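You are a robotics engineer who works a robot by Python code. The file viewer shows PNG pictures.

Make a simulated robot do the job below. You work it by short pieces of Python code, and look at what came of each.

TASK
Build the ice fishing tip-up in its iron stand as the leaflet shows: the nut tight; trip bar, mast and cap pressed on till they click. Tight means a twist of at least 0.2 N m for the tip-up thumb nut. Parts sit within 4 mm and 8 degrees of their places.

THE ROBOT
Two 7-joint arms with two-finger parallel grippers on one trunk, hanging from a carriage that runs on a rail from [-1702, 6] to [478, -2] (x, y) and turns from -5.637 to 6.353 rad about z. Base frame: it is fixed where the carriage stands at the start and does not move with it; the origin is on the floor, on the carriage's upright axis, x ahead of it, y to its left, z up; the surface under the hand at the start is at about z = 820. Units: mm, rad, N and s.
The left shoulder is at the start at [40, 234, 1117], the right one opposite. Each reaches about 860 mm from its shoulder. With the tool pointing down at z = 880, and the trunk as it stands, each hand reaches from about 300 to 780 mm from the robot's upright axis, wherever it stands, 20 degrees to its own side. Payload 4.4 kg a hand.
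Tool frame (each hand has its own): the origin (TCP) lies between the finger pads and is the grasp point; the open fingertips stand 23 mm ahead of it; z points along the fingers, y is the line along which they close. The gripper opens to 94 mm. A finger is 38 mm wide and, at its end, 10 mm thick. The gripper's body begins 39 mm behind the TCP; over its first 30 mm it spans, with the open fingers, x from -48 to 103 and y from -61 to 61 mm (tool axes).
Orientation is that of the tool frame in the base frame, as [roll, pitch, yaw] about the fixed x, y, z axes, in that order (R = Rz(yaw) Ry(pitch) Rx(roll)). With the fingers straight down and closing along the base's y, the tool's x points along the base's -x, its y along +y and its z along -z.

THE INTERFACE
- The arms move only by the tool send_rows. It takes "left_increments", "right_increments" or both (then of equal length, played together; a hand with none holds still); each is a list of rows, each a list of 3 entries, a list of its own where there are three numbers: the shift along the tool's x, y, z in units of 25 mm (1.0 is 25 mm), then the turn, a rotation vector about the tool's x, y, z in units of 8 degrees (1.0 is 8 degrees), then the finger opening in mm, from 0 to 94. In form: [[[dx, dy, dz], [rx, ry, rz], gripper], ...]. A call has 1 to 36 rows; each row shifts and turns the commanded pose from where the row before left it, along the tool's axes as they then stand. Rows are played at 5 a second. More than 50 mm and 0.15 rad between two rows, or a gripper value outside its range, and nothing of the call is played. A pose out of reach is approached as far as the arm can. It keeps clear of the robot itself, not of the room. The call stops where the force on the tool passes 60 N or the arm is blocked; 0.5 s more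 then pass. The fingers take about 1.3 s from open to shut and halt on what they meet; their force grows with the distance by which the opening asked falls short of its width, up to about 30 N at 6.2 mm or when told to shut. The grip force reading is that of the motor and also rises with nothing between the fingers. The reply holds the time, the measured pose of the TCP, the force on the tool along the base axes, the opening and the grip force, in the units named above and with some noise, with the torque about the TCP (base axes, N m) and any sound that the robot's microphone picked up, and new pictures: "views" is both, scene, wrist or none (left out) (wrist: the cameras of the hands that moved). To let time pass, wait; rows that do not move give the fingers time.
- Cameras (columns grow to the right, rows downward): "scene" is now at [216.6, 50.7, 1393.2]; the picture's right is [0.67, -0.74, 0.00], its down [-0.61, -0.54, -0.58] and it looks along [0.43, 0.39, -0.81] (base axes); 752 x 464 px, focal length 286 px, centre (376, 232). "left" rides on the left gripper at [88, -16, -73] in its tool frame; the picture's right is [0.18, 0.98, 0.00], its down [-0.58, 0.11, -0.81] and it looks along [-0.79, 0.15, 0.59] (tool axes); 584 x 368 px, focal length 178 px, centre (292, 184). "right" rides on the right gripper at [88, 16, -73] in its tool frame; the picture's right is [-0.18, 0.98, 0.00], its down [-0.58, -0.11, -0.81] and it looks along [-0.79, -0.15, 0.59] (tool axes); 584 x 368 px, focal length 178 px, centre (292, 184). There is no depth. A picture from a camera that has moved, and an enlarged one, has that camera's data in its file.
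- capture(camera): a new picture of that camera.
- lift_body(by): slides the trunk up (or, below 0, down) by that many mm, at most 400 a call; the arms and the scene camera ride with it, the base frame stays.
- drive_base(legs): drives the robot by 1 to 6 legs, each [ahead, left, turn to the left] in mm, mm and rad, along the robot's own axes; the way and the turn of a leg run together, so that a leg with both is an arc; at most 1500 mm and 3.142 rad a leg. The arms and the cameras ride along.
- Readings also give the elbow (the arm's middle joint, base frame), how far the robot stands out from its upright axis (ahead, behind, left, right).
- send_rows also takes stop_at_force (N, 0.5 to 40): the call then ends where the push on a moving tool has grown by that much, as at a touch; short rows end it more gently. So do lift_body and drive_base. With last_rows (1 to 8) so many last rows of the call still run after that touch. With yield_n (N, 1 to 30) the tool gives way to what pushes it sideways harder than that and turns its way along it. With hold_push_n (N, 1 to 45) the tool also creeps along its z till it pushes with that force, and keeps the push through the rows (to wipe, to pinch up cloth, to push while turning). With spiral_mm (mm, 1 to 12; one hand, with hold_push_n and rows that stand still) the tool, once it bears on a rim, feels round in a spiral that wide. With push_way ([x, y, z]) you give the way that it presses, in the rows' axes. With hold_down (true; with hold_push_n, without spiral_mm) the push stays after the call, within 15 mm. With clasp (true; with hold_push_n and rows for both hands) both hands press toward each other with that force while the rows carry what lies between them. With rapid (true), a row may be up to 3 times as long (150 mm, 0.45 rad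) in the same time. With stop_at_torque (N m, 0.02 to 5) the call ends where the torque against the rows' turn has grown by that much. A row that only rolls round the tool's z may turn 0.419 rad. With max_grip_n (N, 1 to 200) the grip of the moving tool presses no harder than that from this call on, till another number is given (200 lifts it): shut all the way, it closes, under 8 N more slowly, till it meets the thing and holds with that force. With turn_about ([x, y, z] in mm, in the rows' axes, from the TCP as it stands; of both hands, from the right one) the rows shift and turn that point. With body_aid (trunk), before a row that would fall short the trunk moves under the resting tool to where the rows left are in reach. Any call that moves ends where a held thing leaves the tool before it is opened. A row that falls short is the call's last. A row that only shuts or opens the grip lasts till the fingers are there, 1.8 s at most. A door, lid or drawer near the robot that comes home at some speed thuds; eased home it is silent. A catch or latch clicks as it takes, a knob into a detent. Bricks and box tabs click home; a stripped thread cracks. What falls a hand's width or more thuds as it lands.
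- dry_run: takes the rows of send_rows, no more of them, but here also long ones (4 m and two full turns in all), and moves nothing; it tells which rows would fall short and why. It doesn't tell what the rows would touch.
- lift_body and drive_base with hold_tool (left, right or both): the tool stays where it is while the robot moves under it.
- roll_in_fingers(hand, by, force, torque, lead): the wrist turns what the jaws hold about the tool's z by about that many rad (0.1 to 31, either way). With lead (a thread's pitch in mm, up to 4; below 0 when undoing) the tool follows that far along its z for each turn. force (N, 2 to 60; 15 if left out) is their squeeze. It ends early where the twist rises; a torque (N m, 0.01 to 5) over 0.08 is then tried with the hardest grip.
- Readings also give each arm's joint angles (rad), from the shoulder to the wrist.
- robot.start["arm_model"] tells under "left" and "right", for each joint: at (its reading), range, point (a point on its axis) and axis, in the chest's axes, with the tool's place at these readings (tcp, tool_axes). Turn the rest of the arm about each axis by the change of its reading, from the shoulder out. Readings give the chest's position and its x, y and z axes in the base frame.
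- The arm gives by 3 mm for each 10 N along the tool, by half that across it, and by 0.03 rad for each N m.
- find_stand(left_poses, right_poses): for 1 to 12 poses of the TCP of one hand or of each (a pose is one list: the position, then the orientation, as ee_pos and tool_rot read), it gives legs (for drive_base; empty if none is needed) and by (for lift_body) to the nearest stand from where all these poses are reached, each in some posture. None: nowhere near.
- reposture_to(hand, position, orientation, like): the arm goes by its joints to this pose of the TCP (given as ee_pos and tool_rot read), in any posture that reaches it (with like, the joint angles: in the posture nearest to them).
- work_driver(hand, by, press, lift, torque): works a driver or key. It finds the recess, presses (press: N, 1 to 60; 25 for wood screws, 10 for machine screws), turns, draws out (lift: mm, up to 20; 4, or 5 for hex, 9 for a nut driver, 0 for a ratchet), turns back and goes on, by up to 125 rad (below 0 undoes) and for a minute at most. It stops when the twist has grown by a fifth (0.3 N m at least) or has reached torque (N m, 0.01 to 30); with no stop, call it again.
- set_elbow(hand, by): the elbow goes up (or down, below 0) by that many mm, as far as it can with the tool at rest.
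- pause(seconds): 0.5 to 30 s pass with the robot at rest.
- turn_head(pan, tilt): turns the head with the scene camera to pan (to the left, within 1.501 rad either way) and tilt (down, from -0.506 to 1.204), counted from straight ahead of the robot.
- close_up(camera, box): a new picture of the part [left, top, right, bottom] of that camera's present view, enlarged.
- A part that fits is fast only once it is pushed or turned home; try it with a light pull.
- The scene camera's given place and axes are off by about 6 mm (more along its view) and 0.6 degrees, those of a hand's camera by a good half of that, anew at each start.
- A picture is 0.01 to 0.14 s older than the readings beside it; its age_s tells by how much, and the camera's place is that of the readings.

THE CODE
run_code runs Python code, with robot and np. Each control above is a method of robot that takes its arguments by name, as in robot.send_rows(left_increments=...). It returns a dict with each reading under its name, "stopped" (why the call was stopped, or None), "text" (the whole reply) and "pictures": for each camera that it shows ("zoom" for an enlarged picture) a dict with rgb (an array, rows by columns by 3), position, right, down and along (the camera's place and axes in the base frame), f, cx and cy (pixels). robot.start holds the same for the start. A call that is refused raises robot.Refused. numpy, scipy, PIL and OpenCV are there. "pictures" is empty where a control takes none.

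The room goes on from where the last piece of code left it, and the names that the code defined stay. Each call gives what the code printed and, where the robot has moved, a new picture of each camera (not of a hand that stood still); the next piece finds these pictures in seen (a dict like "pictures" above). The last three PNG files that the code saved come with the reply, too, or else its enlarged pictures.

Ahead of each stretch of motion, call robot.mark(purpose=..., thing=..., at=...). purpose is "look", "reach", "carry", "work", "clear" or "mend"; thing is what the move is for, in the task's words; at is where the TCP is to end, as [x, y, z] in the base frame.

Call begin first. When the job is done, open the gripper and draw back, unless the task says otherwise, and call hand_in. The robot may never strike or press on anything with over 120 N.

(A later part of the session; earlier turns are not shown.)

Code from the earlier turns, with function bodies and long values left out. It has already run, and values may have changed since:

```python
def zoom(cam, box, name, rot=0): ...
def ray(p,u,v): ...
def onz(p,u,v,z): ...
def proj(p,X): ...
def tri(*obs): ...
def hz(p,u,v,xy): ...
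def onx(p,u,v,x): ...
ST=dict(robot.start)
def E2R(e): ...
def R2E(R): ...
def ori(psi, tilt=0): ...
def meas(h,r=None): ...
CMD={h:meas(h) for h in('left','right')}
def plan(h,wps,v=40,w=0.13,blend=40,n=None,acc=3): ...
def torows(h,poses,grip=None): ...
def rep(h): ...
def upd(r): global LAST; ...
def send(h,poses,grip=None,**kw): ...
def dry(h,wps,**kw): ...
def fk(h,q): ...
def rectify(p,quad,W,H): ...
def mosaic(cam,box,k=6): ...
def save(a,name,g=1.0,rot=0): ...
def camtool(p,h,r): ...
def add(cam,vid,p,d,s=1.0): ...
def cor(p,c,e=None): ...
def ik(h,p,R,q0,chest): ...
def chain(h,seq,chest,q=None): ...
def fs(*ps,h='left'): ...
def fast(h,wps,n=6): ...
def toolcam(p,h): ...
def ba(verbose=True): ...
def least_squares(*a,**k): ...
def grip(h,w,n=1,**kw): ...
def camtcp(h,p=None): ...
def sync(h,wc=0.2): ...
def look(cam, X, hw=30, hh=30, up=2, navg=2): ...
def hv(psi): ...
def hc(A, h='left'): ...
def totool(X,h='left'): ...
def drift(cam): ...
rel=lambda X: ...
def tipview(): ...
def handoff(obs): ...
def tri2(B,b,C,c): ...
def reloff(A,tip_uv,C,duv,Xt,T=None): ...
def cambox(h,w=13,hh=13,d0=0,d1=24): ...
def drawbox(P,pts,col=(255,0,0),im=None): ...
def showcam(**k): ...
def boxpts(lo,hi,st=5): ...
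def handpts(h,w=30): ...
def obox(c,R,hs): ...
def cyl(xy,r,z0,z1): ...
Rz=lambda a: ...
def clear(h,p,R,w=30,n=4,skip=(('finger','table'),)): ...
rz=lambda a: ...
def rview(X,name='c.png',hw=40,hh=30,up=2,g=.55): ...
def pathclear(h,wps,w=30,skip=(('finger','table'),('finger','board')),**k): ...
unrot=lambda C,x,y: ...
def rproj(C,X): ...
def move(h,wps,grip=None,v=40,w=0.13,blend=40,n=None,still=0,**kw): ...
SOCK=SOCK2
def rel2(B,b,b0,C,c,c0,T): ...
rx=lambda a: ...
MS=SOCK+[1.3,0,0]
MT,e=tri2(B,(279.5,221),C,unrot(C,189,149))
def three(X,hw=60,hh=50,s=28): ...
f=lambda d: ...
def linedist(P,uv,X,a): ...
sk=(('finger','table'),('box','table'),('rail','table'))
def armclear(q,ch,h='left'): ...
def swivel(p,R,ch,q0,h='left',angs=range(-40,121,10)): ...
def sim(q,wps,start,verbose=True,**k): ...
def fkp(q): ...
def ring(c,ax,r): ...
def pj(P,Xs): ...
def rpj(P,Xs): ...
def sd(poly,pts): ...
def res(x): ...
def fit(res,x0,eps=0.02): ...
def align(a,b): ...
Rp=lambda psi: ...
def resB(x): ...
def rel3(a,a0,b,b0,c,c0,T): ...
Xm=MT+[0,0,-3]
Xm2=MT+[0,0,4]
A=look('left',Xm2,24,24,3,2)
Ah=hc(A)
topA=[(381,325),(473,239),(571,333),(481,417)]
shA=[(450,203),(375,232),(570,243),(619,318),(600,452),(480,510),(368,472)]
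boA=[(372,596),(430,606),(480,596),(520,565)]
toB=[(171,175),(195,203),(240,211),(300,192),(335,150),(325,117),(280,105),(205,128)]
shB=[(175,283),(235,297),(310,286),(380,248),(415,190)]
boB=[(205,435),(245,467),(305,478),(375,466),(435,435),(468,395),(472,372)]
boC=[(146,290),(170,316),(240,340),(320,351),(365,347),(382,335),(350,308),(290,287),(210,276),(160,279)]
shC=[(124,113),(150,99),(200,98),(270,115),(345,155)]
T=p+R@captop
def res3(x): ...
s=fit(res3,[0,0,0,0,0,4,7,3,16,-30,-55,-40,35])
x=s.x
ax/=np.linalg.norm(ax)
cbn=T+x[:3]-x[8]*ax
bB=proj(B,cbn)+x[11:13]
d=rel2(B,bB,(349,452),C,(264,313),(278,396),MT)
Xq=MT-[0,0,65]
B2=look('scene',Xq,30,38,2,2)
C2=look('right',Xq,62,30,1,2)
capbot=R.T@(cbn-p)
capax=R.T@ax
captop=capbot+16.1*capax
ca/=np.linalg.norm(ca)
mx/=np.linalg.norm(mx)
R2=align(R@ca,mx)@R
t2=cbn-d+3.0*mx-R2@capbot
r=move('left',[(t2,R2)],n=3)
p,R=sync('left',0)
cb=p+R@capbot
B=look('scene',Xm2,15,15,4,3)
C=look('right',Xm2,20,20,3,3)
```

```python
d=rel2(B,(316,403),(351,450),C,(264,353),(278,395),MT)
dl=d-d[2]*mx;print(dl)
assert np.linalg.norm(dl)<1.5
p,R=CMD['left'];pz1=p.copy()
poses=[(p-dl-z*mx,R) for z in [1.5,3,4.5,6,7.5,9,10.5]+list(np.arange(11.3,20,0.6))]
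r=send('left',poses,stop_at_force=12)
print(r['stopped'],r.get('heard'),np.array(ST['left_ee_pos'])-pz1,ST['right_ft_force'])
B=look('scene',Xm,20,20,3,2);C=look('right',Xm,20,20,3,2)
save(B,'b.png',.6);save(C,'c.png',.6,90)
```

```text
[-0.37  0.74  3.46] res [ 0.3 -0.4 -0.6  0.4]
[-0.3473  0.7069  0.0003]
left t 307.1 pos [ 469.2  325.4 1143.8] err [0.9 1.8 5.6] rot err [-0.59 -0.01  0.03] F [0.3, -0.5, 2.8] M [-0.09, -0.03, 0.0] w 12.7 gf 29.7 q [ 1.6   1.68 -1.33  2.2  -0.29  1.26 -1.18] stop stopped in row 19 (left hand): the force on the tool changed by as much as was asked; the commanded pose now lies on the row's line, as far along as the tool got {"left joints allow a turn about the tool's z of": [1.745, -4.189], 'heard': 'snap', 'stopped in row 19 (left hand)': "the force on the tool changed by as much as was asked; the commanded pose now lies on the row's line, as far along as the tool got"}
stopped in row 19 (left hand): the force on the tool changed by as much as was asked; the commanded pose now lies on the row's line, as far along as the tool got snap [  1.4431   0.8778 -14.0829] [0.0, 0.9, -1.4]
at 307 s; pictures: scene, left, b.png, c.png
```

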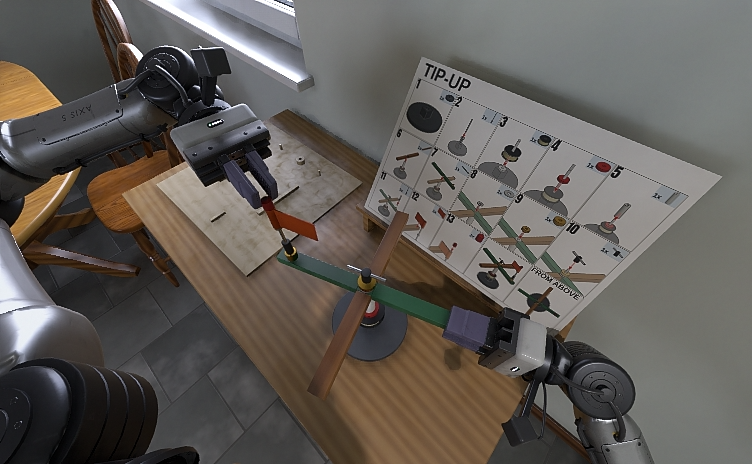

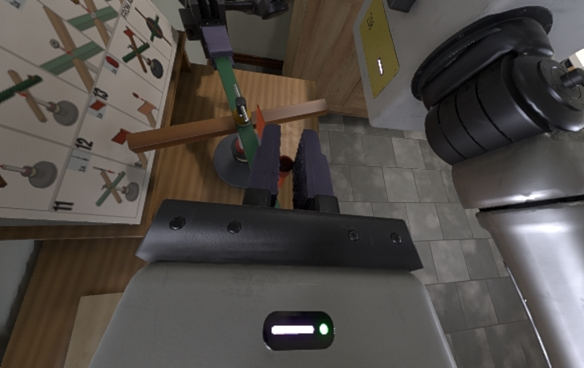

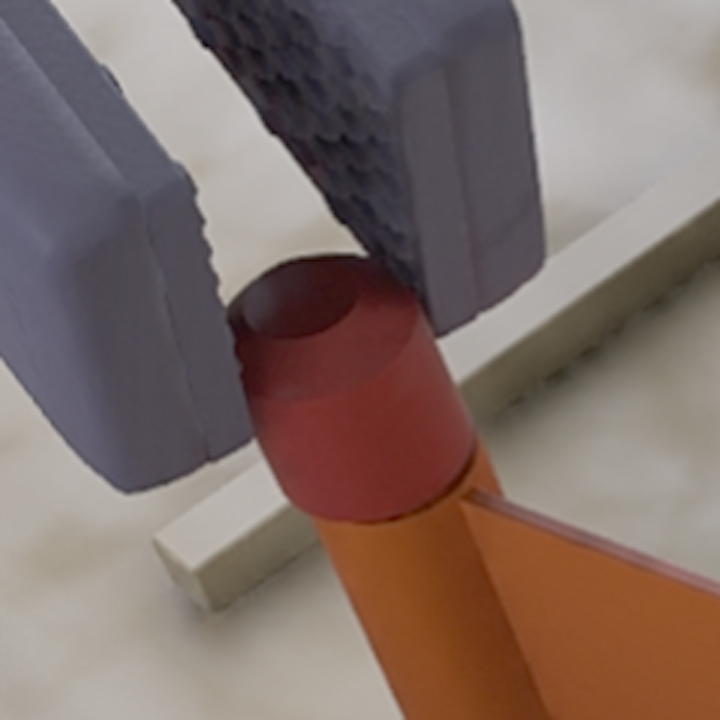

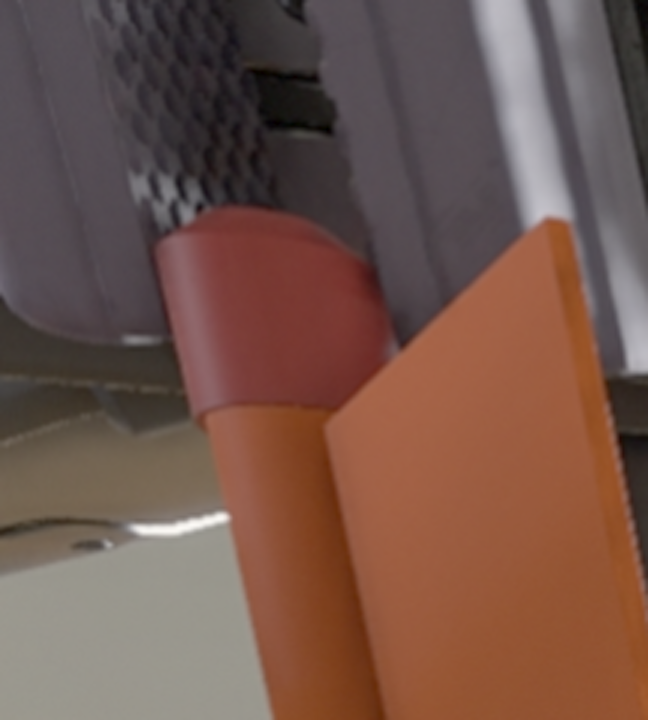

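```python
p,R=CMD['left'];ps0=p.copy()
robot.mark(purpose='work',thing='cap',at=[float(v) for v in p+2*mx])
poses=[(p+z*mx,R) for z in (0.6,1.2,1.6,2.0,2.0,2.0,2.0)]
r=send('left',poses)
print(r['stopped'],r.get('heard'),np.array(ST['left_ee_pos'])-ps0,r.get('left_mean force'),r.get('right_mean force'))
B=look('scene',Xm,20,20,3,2);C=look('right',Xm,20,20,3,2)
save(B,'b.png',.6);save(C,'c.png',.6,90)
```

```text
left t 308.6 pos [ 468.9  324.2 1144. ] err [-0.3 -1.2 -1.8] rot err [ 0.17 -0.02 -0.12] F [-0.3, 1.1, -0.7] M [0.01, -0.05, 0.0] w 12.7 gf 29.8 q [ 1.6   1.68 -1.33  2.2  -0.29  1.26 -1.17] stop None {'left_mean force': [0.29, 0.54, 0.0], 'right_mean force': [0.78, 0.21, -4.22], "left joints allow a turn about the tool's z of": [1.745, -4.189]}
None None [-0.3 -1.2  0.2] [0.29, 0.54, 0.0] [0.78, 0.21, -4.22]
at 309 s; pictures: scene, b.png, c.png
```

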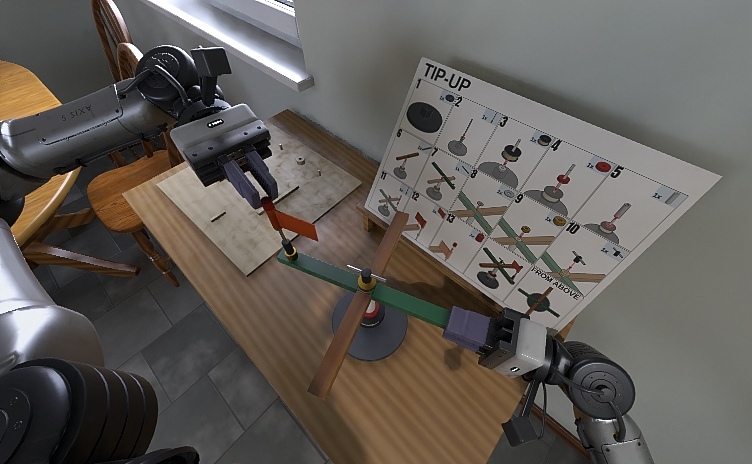

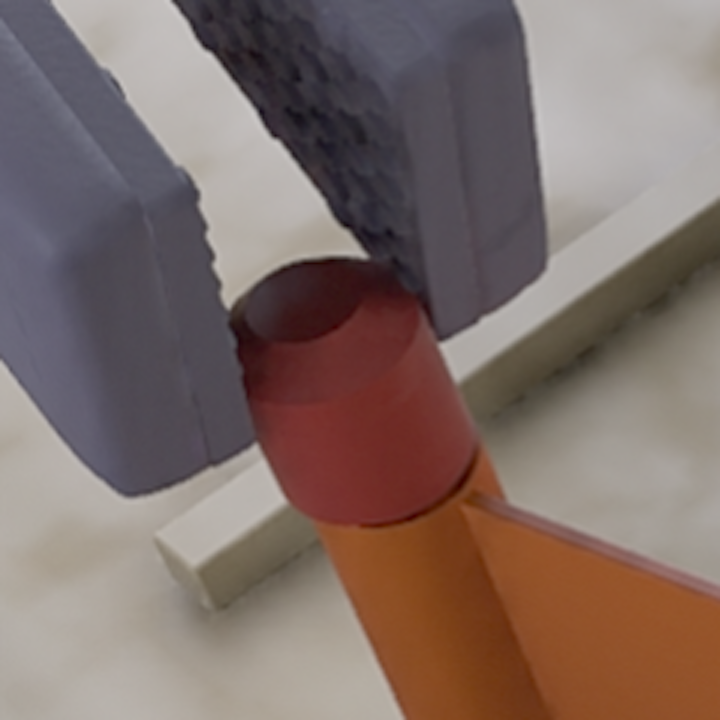

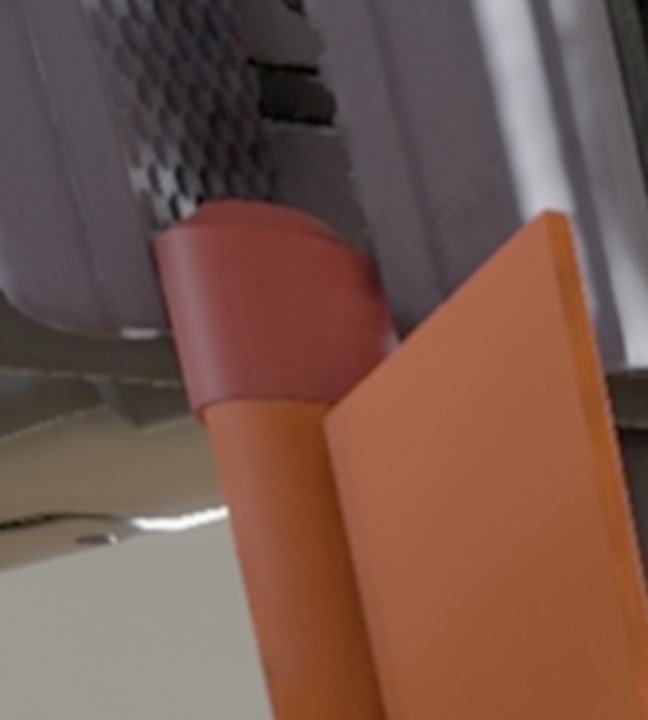

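```python
p,R=CMD['left']
poses=[(p+z*mx,R) for z in (0.4,0.8,1.2,1.2,1.2,1.2)]
r=send('left',poses)
print(r['stopped'],r.get('heard'),np.array(ST['left_ee_pos'])-ps0,r.get('left_mean force'),r.get('right_mean force'))
B=look('scene',Xm,20,20,3,2);C=look('right',Xm,20,20,3,2)
save(B,'b.png',.6);save(C,'c.png',.6,90)
```

```text
left t 309.9 pos [ 468.8  324.2 1147.6] err [-0.4 -1.2  0.6] rot err [0.69 0.29 0.05] F [-0.5, 0.1, -0.2] M [0.0, -0.01, -0.01] w 12.7 gf 30.1 q [ 1.6   1.68 -1.32  2.19 -0.29  1.26 -1.15] stop None {'left_mean force': [-0.41, 0.76, -0.12], 'right_mean force': [0.44, 0.11, -3.86], "left joints allow a turn about the tool's z of": [1.745, -4.189], 'heard': 'pop'}
None pop [-0.4 -1.2  3.8] [-0.41, 0.76, -0.12] [0.44, 0.11, -3.86]
at 310 s; pictures: scene, left, b.png, c.png
```

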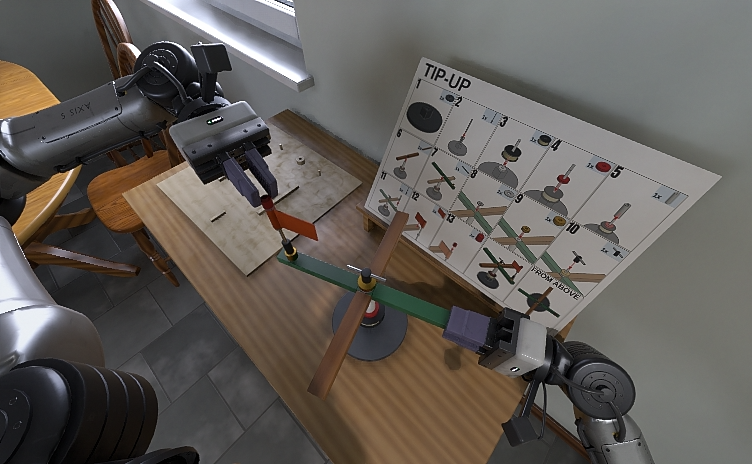

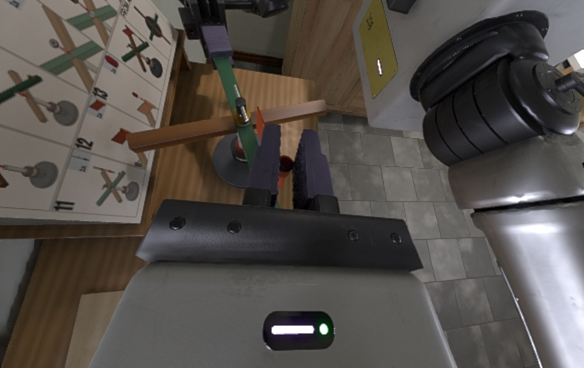

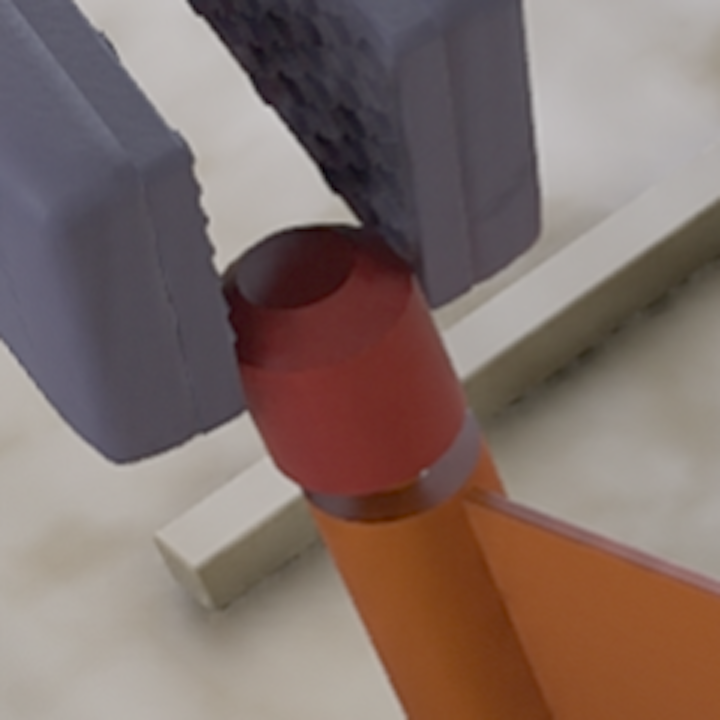

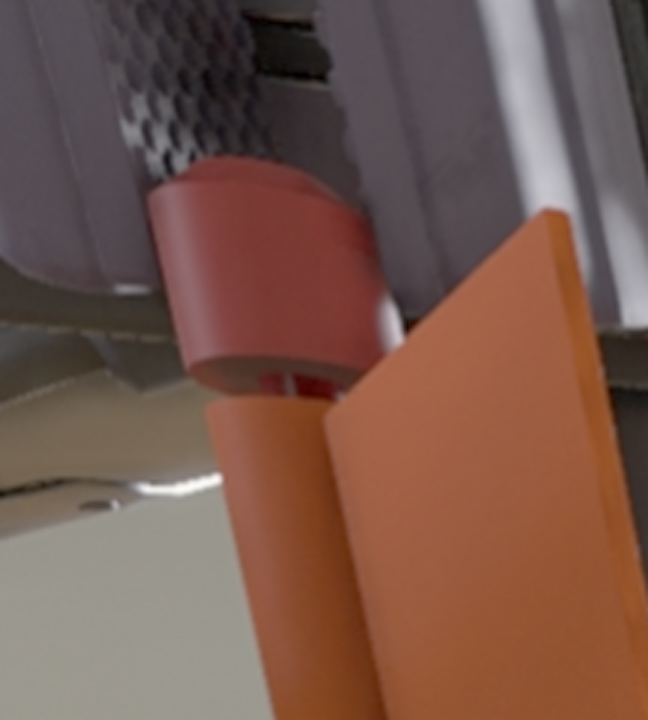

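```python
p,R=sync('left',0)
robot.mark(purpose='mend',thing='cap',at=[float(v) for v in p+11.5*mx])
r=send('left',[(p+z*mx,R) for z in (3,7,11.5)])
print(r['stopped'],r.get('heard'),ST['right_ft_force'])
p,R=sync('left',0);cb=p+R@capbot
A=look('left',Xm2,24,24,3,2);B=look('scene',Xm2,15,15,4,3);C=look('right',Xm2,20,20,3,3);Ah=hc(A)
save(A,'a.png',.55);save(B,'b.png',.6);save(C,'c.png',.6,90)
print(cb,'left',proj(Ah,cb),proj(Ah,p+R@captop),'scene',proj(B,cb),proj(B,MT),'right',rproj(C,cb),rproj(C,MT))
```

```text
sync read [-0.4 -1.2  0.6] [0.69 0.29 0.05] cam [-0.4 -1.5 -0.6] [ 0.61  0.27 -0.12]
left t 310.8 pos [ 467.2  325.3 1157.7] err [-1.5  1.1 -0.8] rot err [ 0.04  0.03 -0.08] F [0.2, -0.1, -1.2] M [-0.02, 0.0, -0.03] w 12.7 gf 30.5 q [ 1.62  1.67 -1.3   2.18 -0.28  1.28 -1.12] stop None {"left joints allow a turn about the tool's z of": [1.92, -4.189]}
None None [0.0, 0.5, -4.2]
sync read [-1.5  1.1 -0.8] [ 0.04  0.03 -0.08] cam [-0.   0.6 -0.2] [-0.09  0.    0.14]
[ 465.5676  309.4155 1124.0182] left [415.1582 496.3894] [479.4836 366.3585] scene [357.1504 432.3085] [377.8716 419.9866] right [268.2661 428.5993] [273.3036 405.1467]
at 311 s; pictures: scene, left, a.png, b.png, c.png
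```

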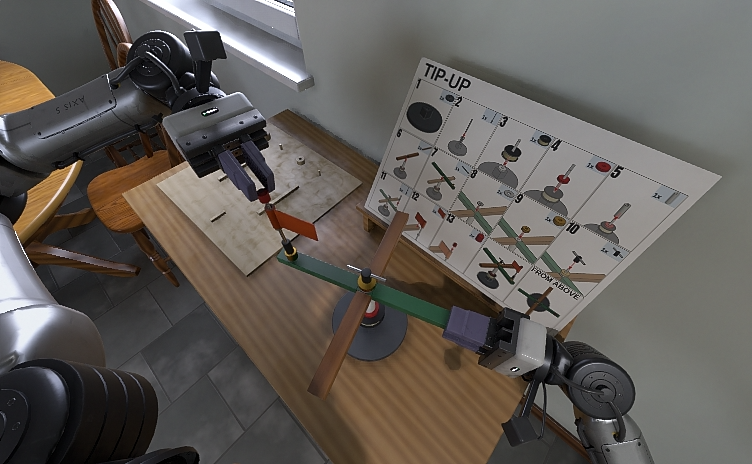

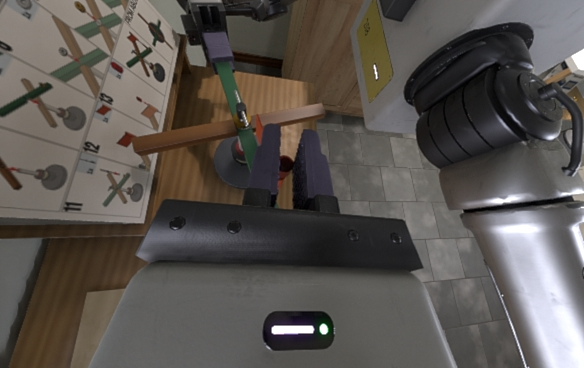

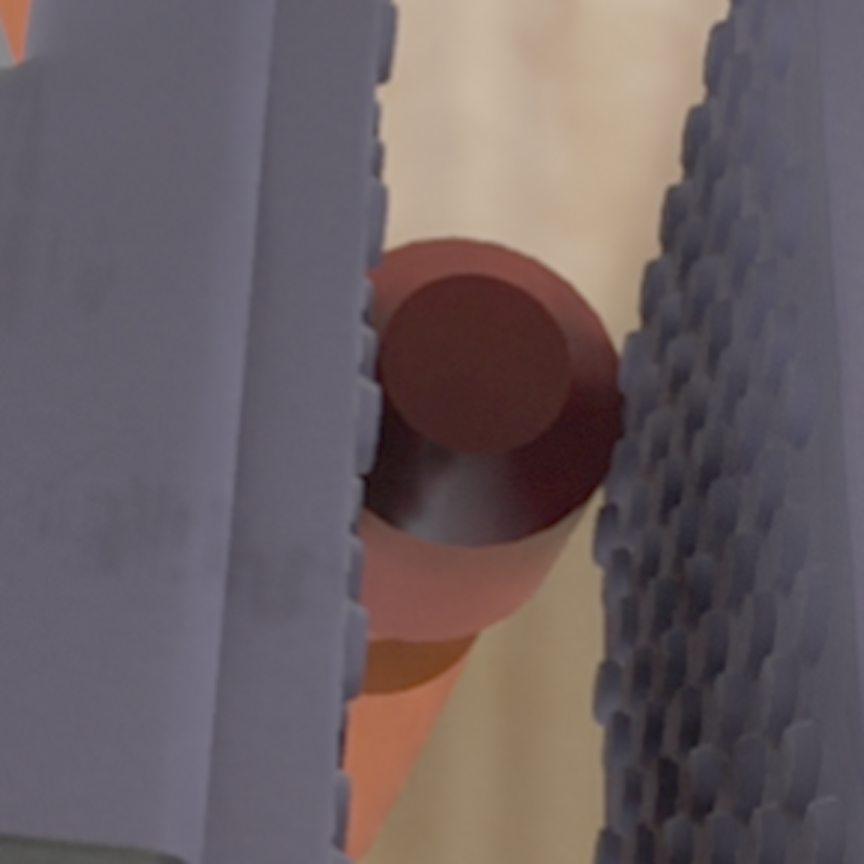

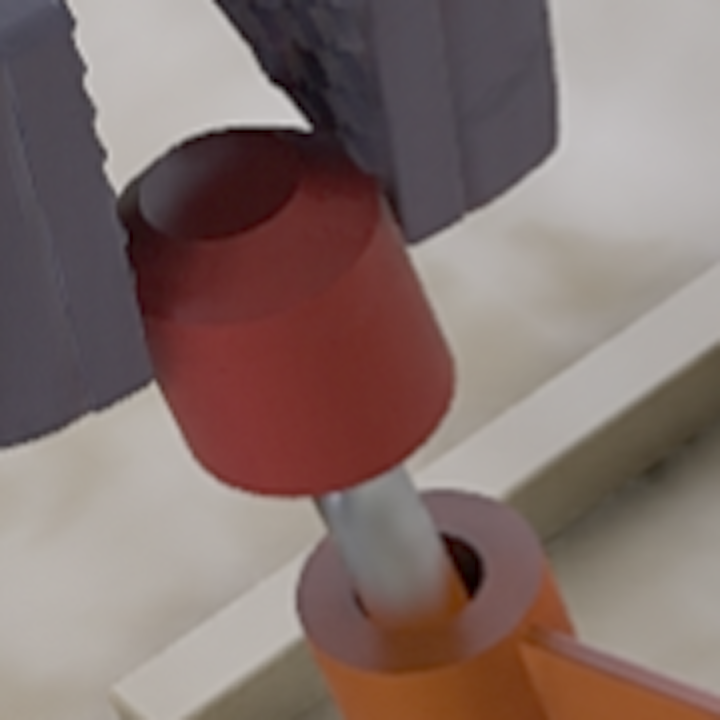

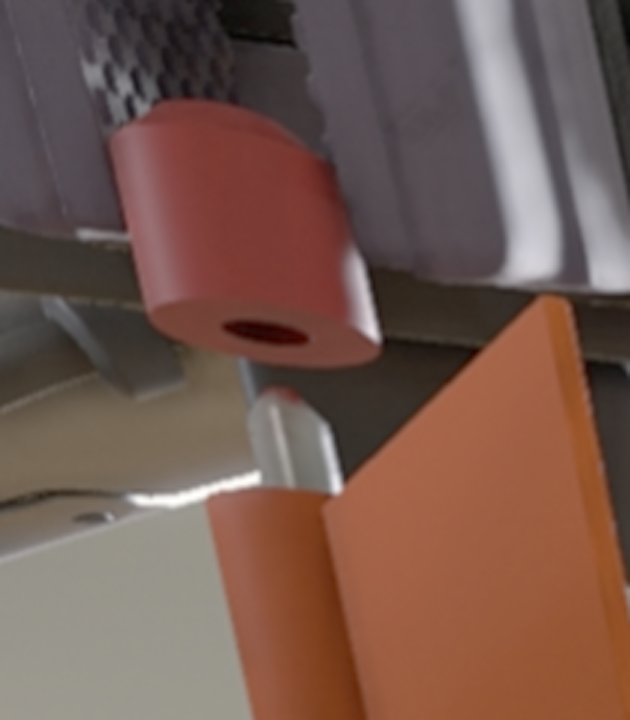

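```python
d=rel2(B,(320.5,397.5),(345,452),C,(265,332),(278,389),MT)
dl=d-d[2]*mx;print(dl)
assert np.linalg.norm(dl)<1.5
p,R=CMD['left'];pz2=p.copy()
robot.mark(purpose='work',thing='cap',at=[float(v) for v in p-dl-14.5*mx])
poses=[(p-dl-z*mx,R) for z in [2,4,6,8,10,11.5]+list(np.arange(12.5,23,0.7))]
r=send('left',poses,stop_at_force=16)
print(r['stopped'],r.get('heard'),np.array(ST['left_ee_pos'])-pz2,ST['right_ft_force'])
B=look('scene',Xm,20,20,3,2);C=look('right',Xm,20,20,3,2)
save(B,'b.png',.6);save(C,'c.png',.6,90)
```

```text
[-0.01 -0.11  4.37] res [ 0.2 -0.3 -0.4  0.3]
[ 0.0296 -0.1625  0.0004]
left t 314.9 pos [ 469.5  326.1 1143.6] err [1.4 1.1 8.6] rot err [-0.51 -0.32  0.  ] F [0.0, 1.5, 2.7] M [0.0, -0.07, 0.01] w 12.7 gf 30.3 q [ 1.59  1.68 -1.32  2.19 -0.28  1.26 -1.18] stop stopped in row 18 (left hand): the force on the tool changed by as much as was asked; the commanded pose now lies on the row's line, as far along as the tool got {"left joints allow a turn about the tool's z of": [1.745, -4.189], 'heard': 'snap', 'stopped in row 18 (left hand)': "the force on the tool changed by as much as was asked; the commanded pose now lies on the row's line, as far along as the tool got"}
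stopped in row 18 (left hand): the force on the tool changed by as much as was asked; the commanded pose now lies on the row's line, as far along as the tool got snap [  1.5754   1.0526 -14.3915] [1.2, 0.4, -2.7]
at 315 s; pictures: scene, left, b.png, c.png
```

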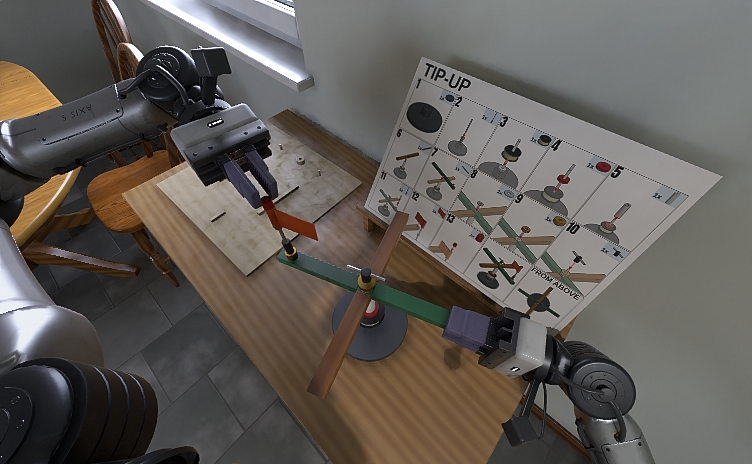

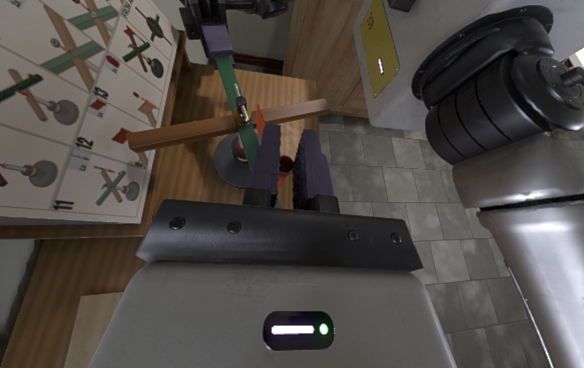

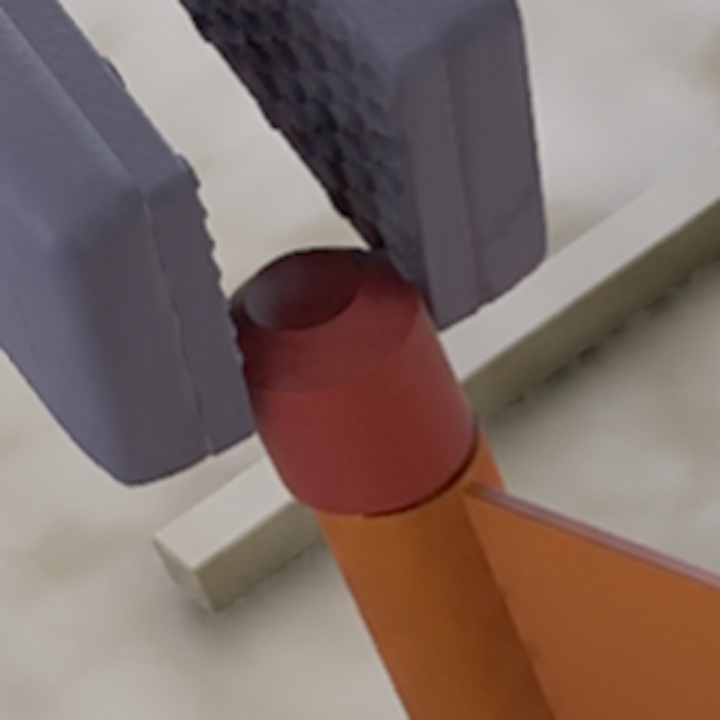

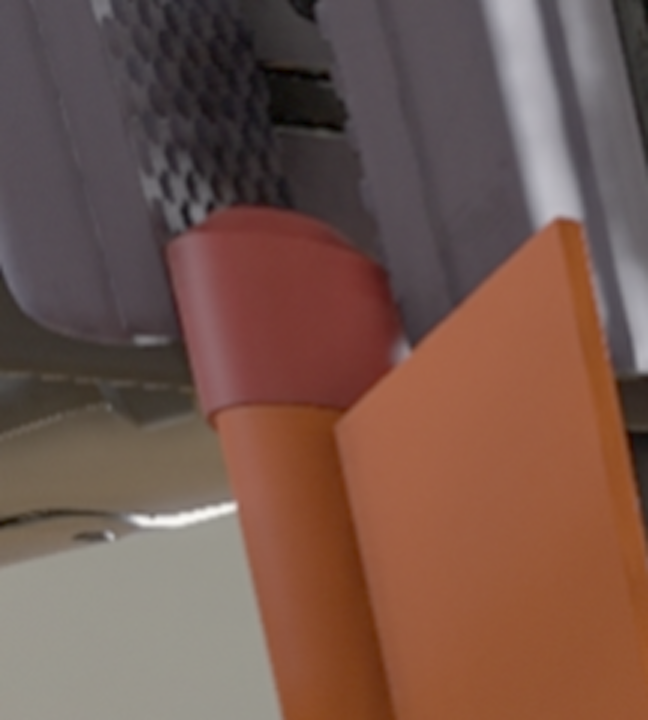

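```python
p,R=CMD['left'];ps0=p.copy()
robot.mark(purpose='work',thing='cap',at=[float(v) for v in p+4*mx])
r=send('left',[(p,R)]*4,max_grip_n=1)
print(r['stopped'],r.get('heard'),r.get('left_mean force'),r.get('right_mean force'),ST['left_gripper_width'],ST['left_grip_force'])
```

```text
left t 315.9 pos [ 469.2  325.9 1143.4] err [-0.3 -0.2 -0.2] rot err [ 0.17  0.21 -0.14] F [-0.1, 0.6, 3.5] M [-0.01, -0.04, 0.02] w 13.5 gf 2.9 q [ 1.58  1.68 -1.32  2.19 -0.29  1.26 -1.18] stop None {'left_mean force': [-0.21, 0.76, 2.75], 'right_mean force': [0.32, 0.22, -3.75], "left joints allow a turn about the tool's z of": [1.745, -4.189]}
None None [-0.21, 0.76, 2.75] [0.32, 0.22, -3.75] 13.5 2.9
at 316 s; pictures: scene
```

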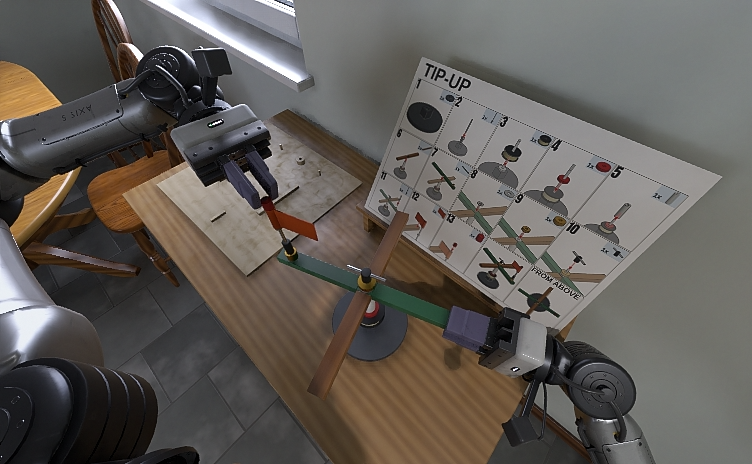

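```python
r=upd(robot.pause(seconds=1.0))
print(r.get('heard'),r.get('left_mean force'),ST['left_ft_force'],ST['left_gripper_width'],ST['left_grip_force'])
```

```text
None [-0.56, 1.58, 3.5] [-0.4, 1.3, 3.4] 13.5 2.9
at 317 s; pictures: scene
```

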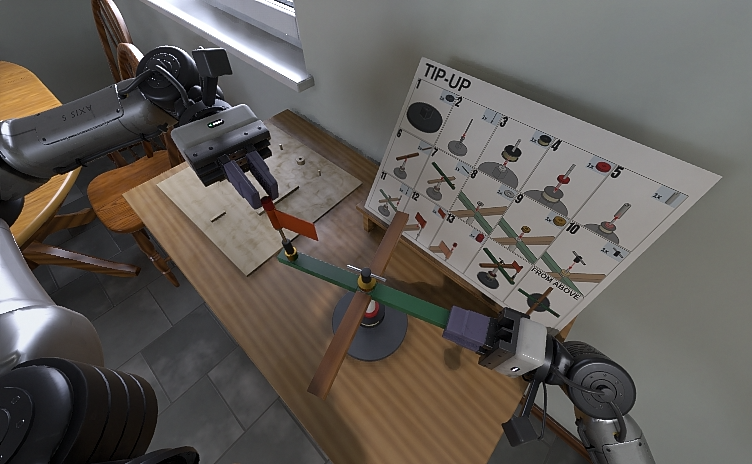

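```python
p,R=CMD['left']
r=send('left',[(p+z*mx,R) for z in np.arange(0.2,4.01,0.2)],stop_at_force=4.5)
print(r['stopped'],r.get('heard'),np.array(ST['left_ee_pos'])-ps0,r.get('left_mean force'),ST['right_ft_force'])
B=look('scene',Xm,20,20,3,2);C=look('right',Xm,20,20,3,2)
save(B,'b.png',.6);save(C,'c.png',.6,90)
```

```text
left t 321.4 pos [ 469.3  324.1 1146. ] err [-0.2 -2.  -1.6] rot err [ 0.46  0.25 -0.01] F [-0.5, 0.7, -4.6] M [0.04, -0.04, 0.03] w 13.6 gf 3.2 q [ 1.59  1.68 -1.31  2.19 -0.29  1.26 -1.16] stop None {"left joints allow a turn about the tool's z of": [1.745, -4.189]}
None None [-0.2 -2.   2.4] None [0.8, 0.8, -6.1]
at 321 s; pictures: scene, b.png, c.png
```

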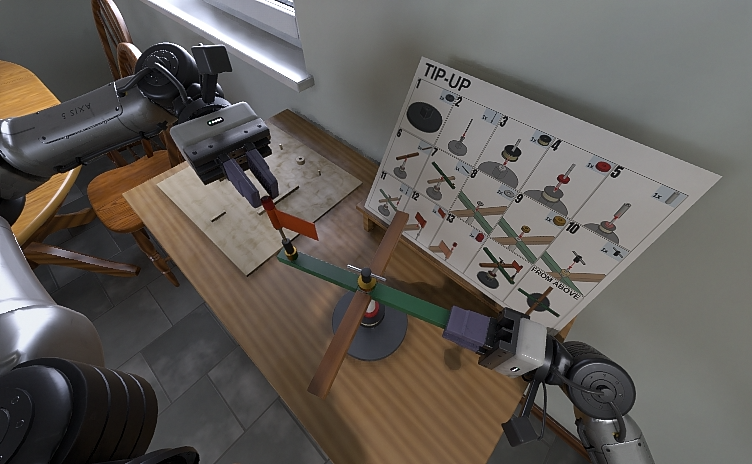

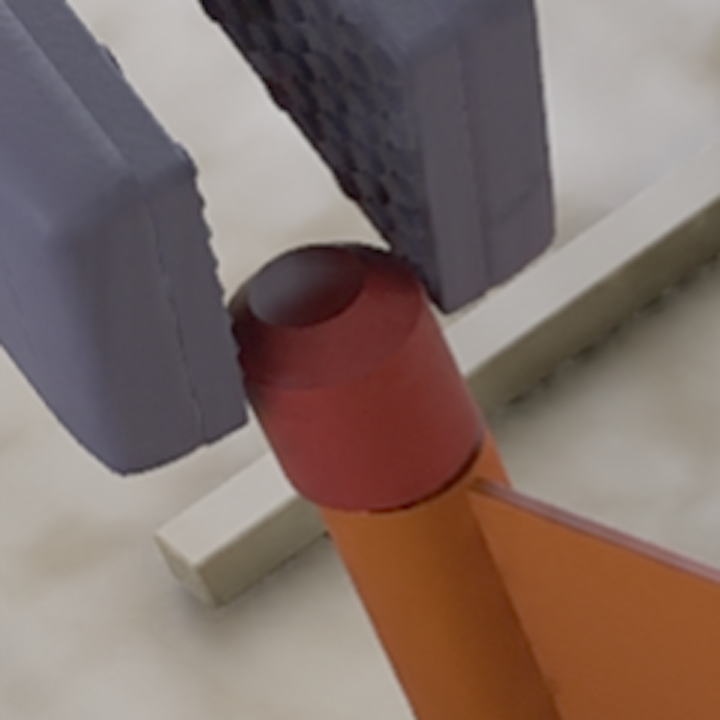

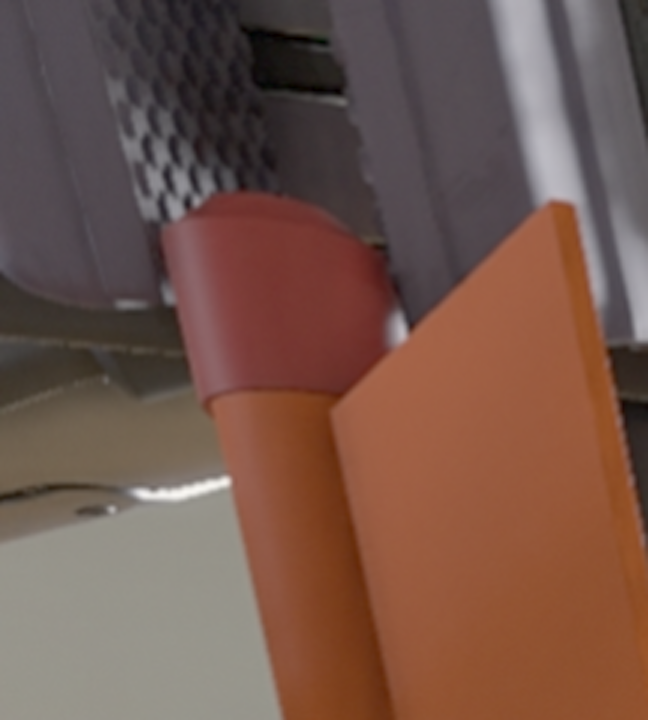

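```python
p,R=CMD['left']
tl=p-80*hv(262)+[0,0,60]
robot.mark(purpose='clear',thing='cap',at=[float(v) for v in tl])
r=grip('left',34);print(r['stopped'],r.get('heard'))
r=move('left',[(p-8*hv(262)+[0,0,22],R),(tl,R)],blend=15,v=25,max_grip_n=200);print(r['stopped'],r.get('heard'))
B=look('scene',Xm,20,20,3,2);C=look('right',Xm,20,20,3,2)
save(B,'b.png',.6);save(C,'c.png',.6,90)
pr,Rr_=sync('right',0)
wr=[(pr+45*hv(289),Rr_),(pr+45*hv(289)+55*hv(268),Rr_)]
pathclear('right',wr,w=44,skip=(('finger','green'),),blend=15,v=25);fast('right',wr)
```

```text
left t 322.2 pos [ 468.6  324.4 1147.6] err [-0.9 -1.7  0. ] rot err [ 0.46  0.21 -0.02] F [0.4, 0.7, -0.1] M [-0.01, -0.02, 0.0] w 33.8 gf 0.1 q [ 1.59  1.68 -1.31  2.19 -0.29  1.26 -1.16] stop None {'left_mean force': [0.18, 0.15, -1.69], 'right_mean force': [0.24, 0.17, -4.85], "left joints allow a turn about the tool's z of": [1.745, -4.189]}
None None
left t 324.1 pos [ 479.9  403.7 1207.5] err [-0.7 -1.7 -0.1] rot err [ 0.46  0.25 -0.01] F [-0.1, 0.0, 0.5] M [-0.02, -0.03, 0.0] w 33.8 gf 0.0 q [ 1.63  1.66 -1.19  1.92 -0.24  1.55 -1.08] stop None {"left joints allow a turn about the tool's z of": [1.92, -4.014]}
None None
sync read [ 0.1 -0.7  0.6] [-1.22 -0.36 -0.08] cam [-2.   0.8  2.1] [-1.29 -0.39 -0.07]
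7 [((33.4, 'rail', 'green'), 0), ((43.3, 'wrist', 'leaf'), 1), ((45.8, 'box', 'leaf'), 2), ((46.5, 'body', 'shelf'), 3), ((50.8, 'body', 'shelf'), 4)]
every row is in reach
at 324 s; pictures: scene, left, b.png, c.png
```

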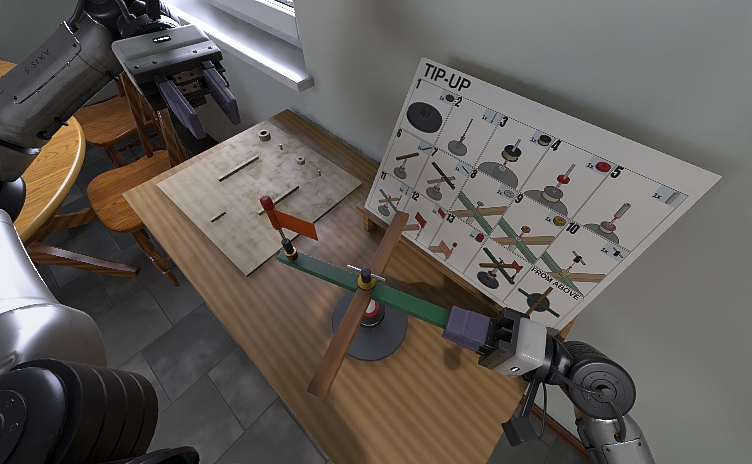

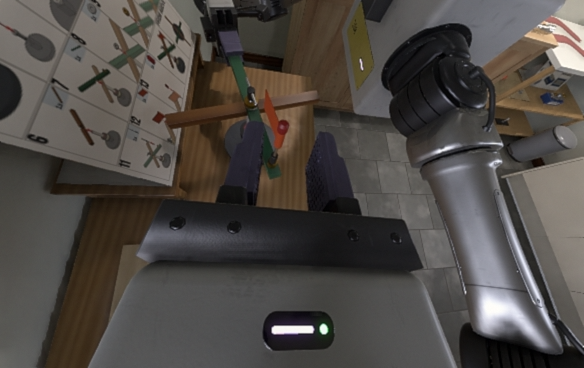

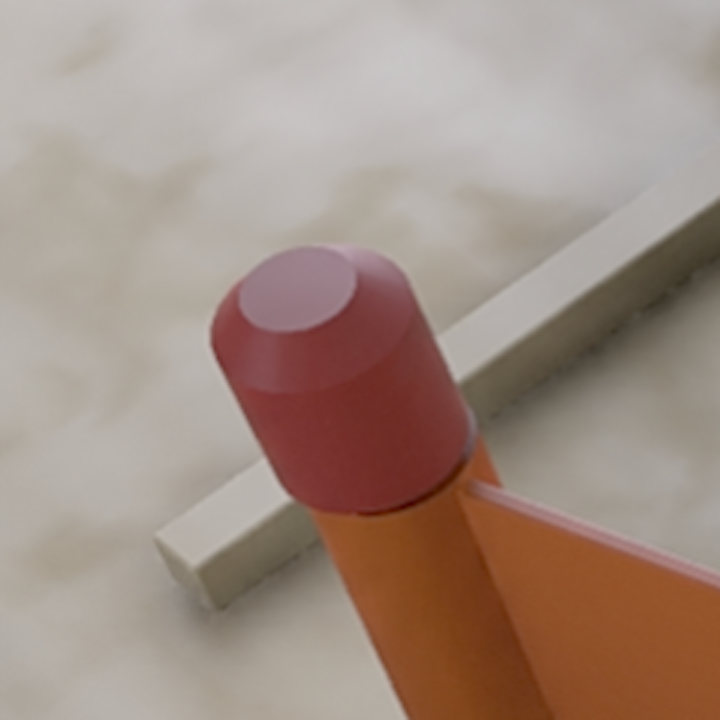

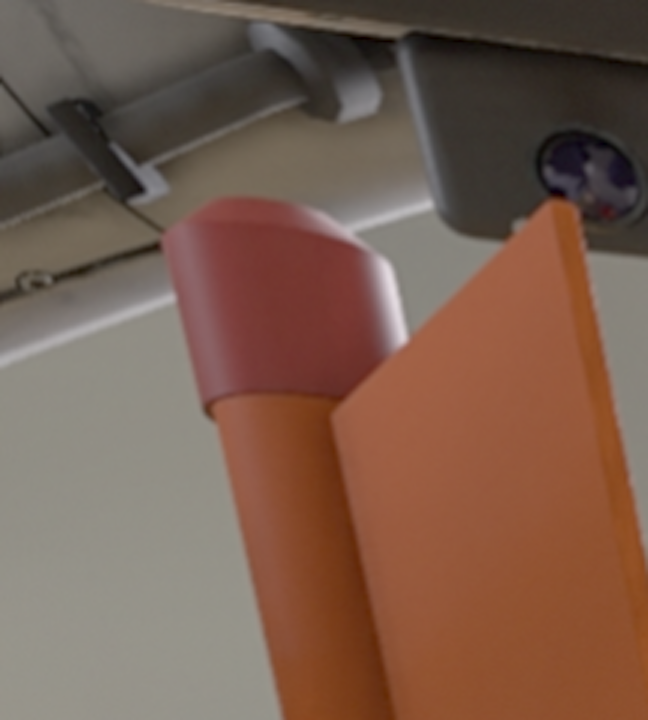

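```python
robot.mark(purpose='clear',thing='green bar of the tip-up',at=[float(v) for v in wr[-1][0]])
r=grip('right',50);print(r['stopped'],r.get('heard'))
r=move('right',wr,blend=15,v=25);print(r['stopped'],r.get('heard'))
```

```text
right t 325.1 pos [558.1  35.5 985.3] err [ 0.9 -0.7 -0.7] rot err [ 0.03  0.01 -0.  ] F [0.1, -0.4, 0.4] M [0.03, -0.01, 0.02] w 49.8 gf 0.0 q [ 0.73  0.46 -0.88  1.99 -1.08  0.89 -2.53] stop None {'left_mean force': [-0.15, 0.19, -0.06], 'right_mean force': [-0.03, -0.1, -1.22], "right joints allow a turn about the tool's z of": [6.283, -0.524]}
None None
right t 326.9 pos [569.7 -62.8 986.6] err [-0.2 -1.5  0.6] rot err [ 0.07  0.09 -0.  ] F [-0.5, -0.3, -0.3] M [0.01, -0.01, -0.03] w 49.8 gf 0.0 q [ 0.64  0.64 -0.7   2.   -0.9   1.06 -2.64] stop None {"right joints allow a turn about the tool's z of": [6.283, -0.524]}
None None
at 327 s; pictures: scene, right
```

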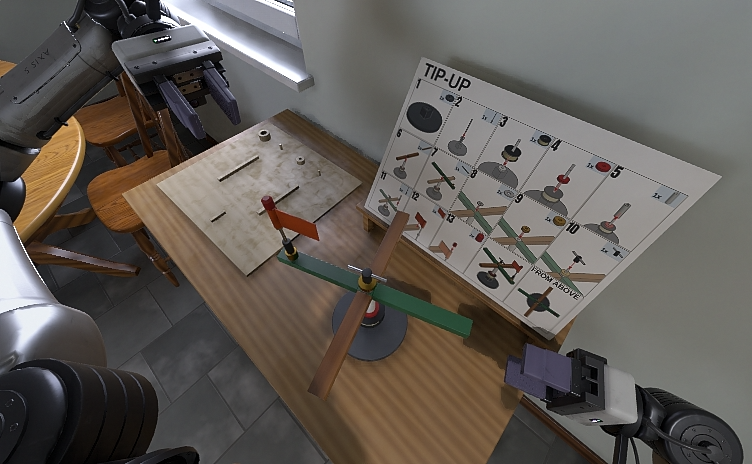

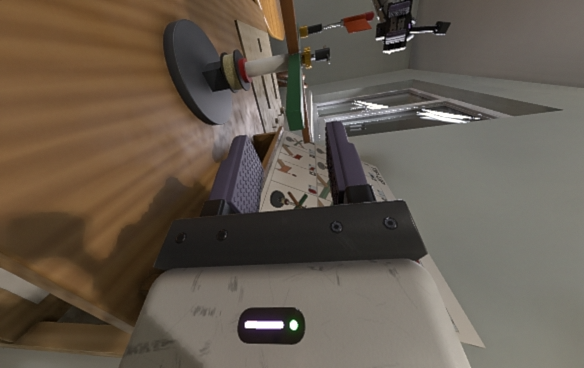

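```python
from PIL import Image
z=robot.close_up(camera='scene',box=[250,180,490,410])['pictures']['zoom'];Image.fromarray(np.array(z['rgb']).astype(np.uint8)).resize((1080,1035),Image.BICUBIC).save('a.png')
m=mosaic('scene',[420,220,600,335]);save(m,'b.png',.6)
m=mosaic('right',[155,0,385,150]);save(m,'c.png',.6,90)
```

```text
at 327 s; pictures: a.png, b.png, c.png
```

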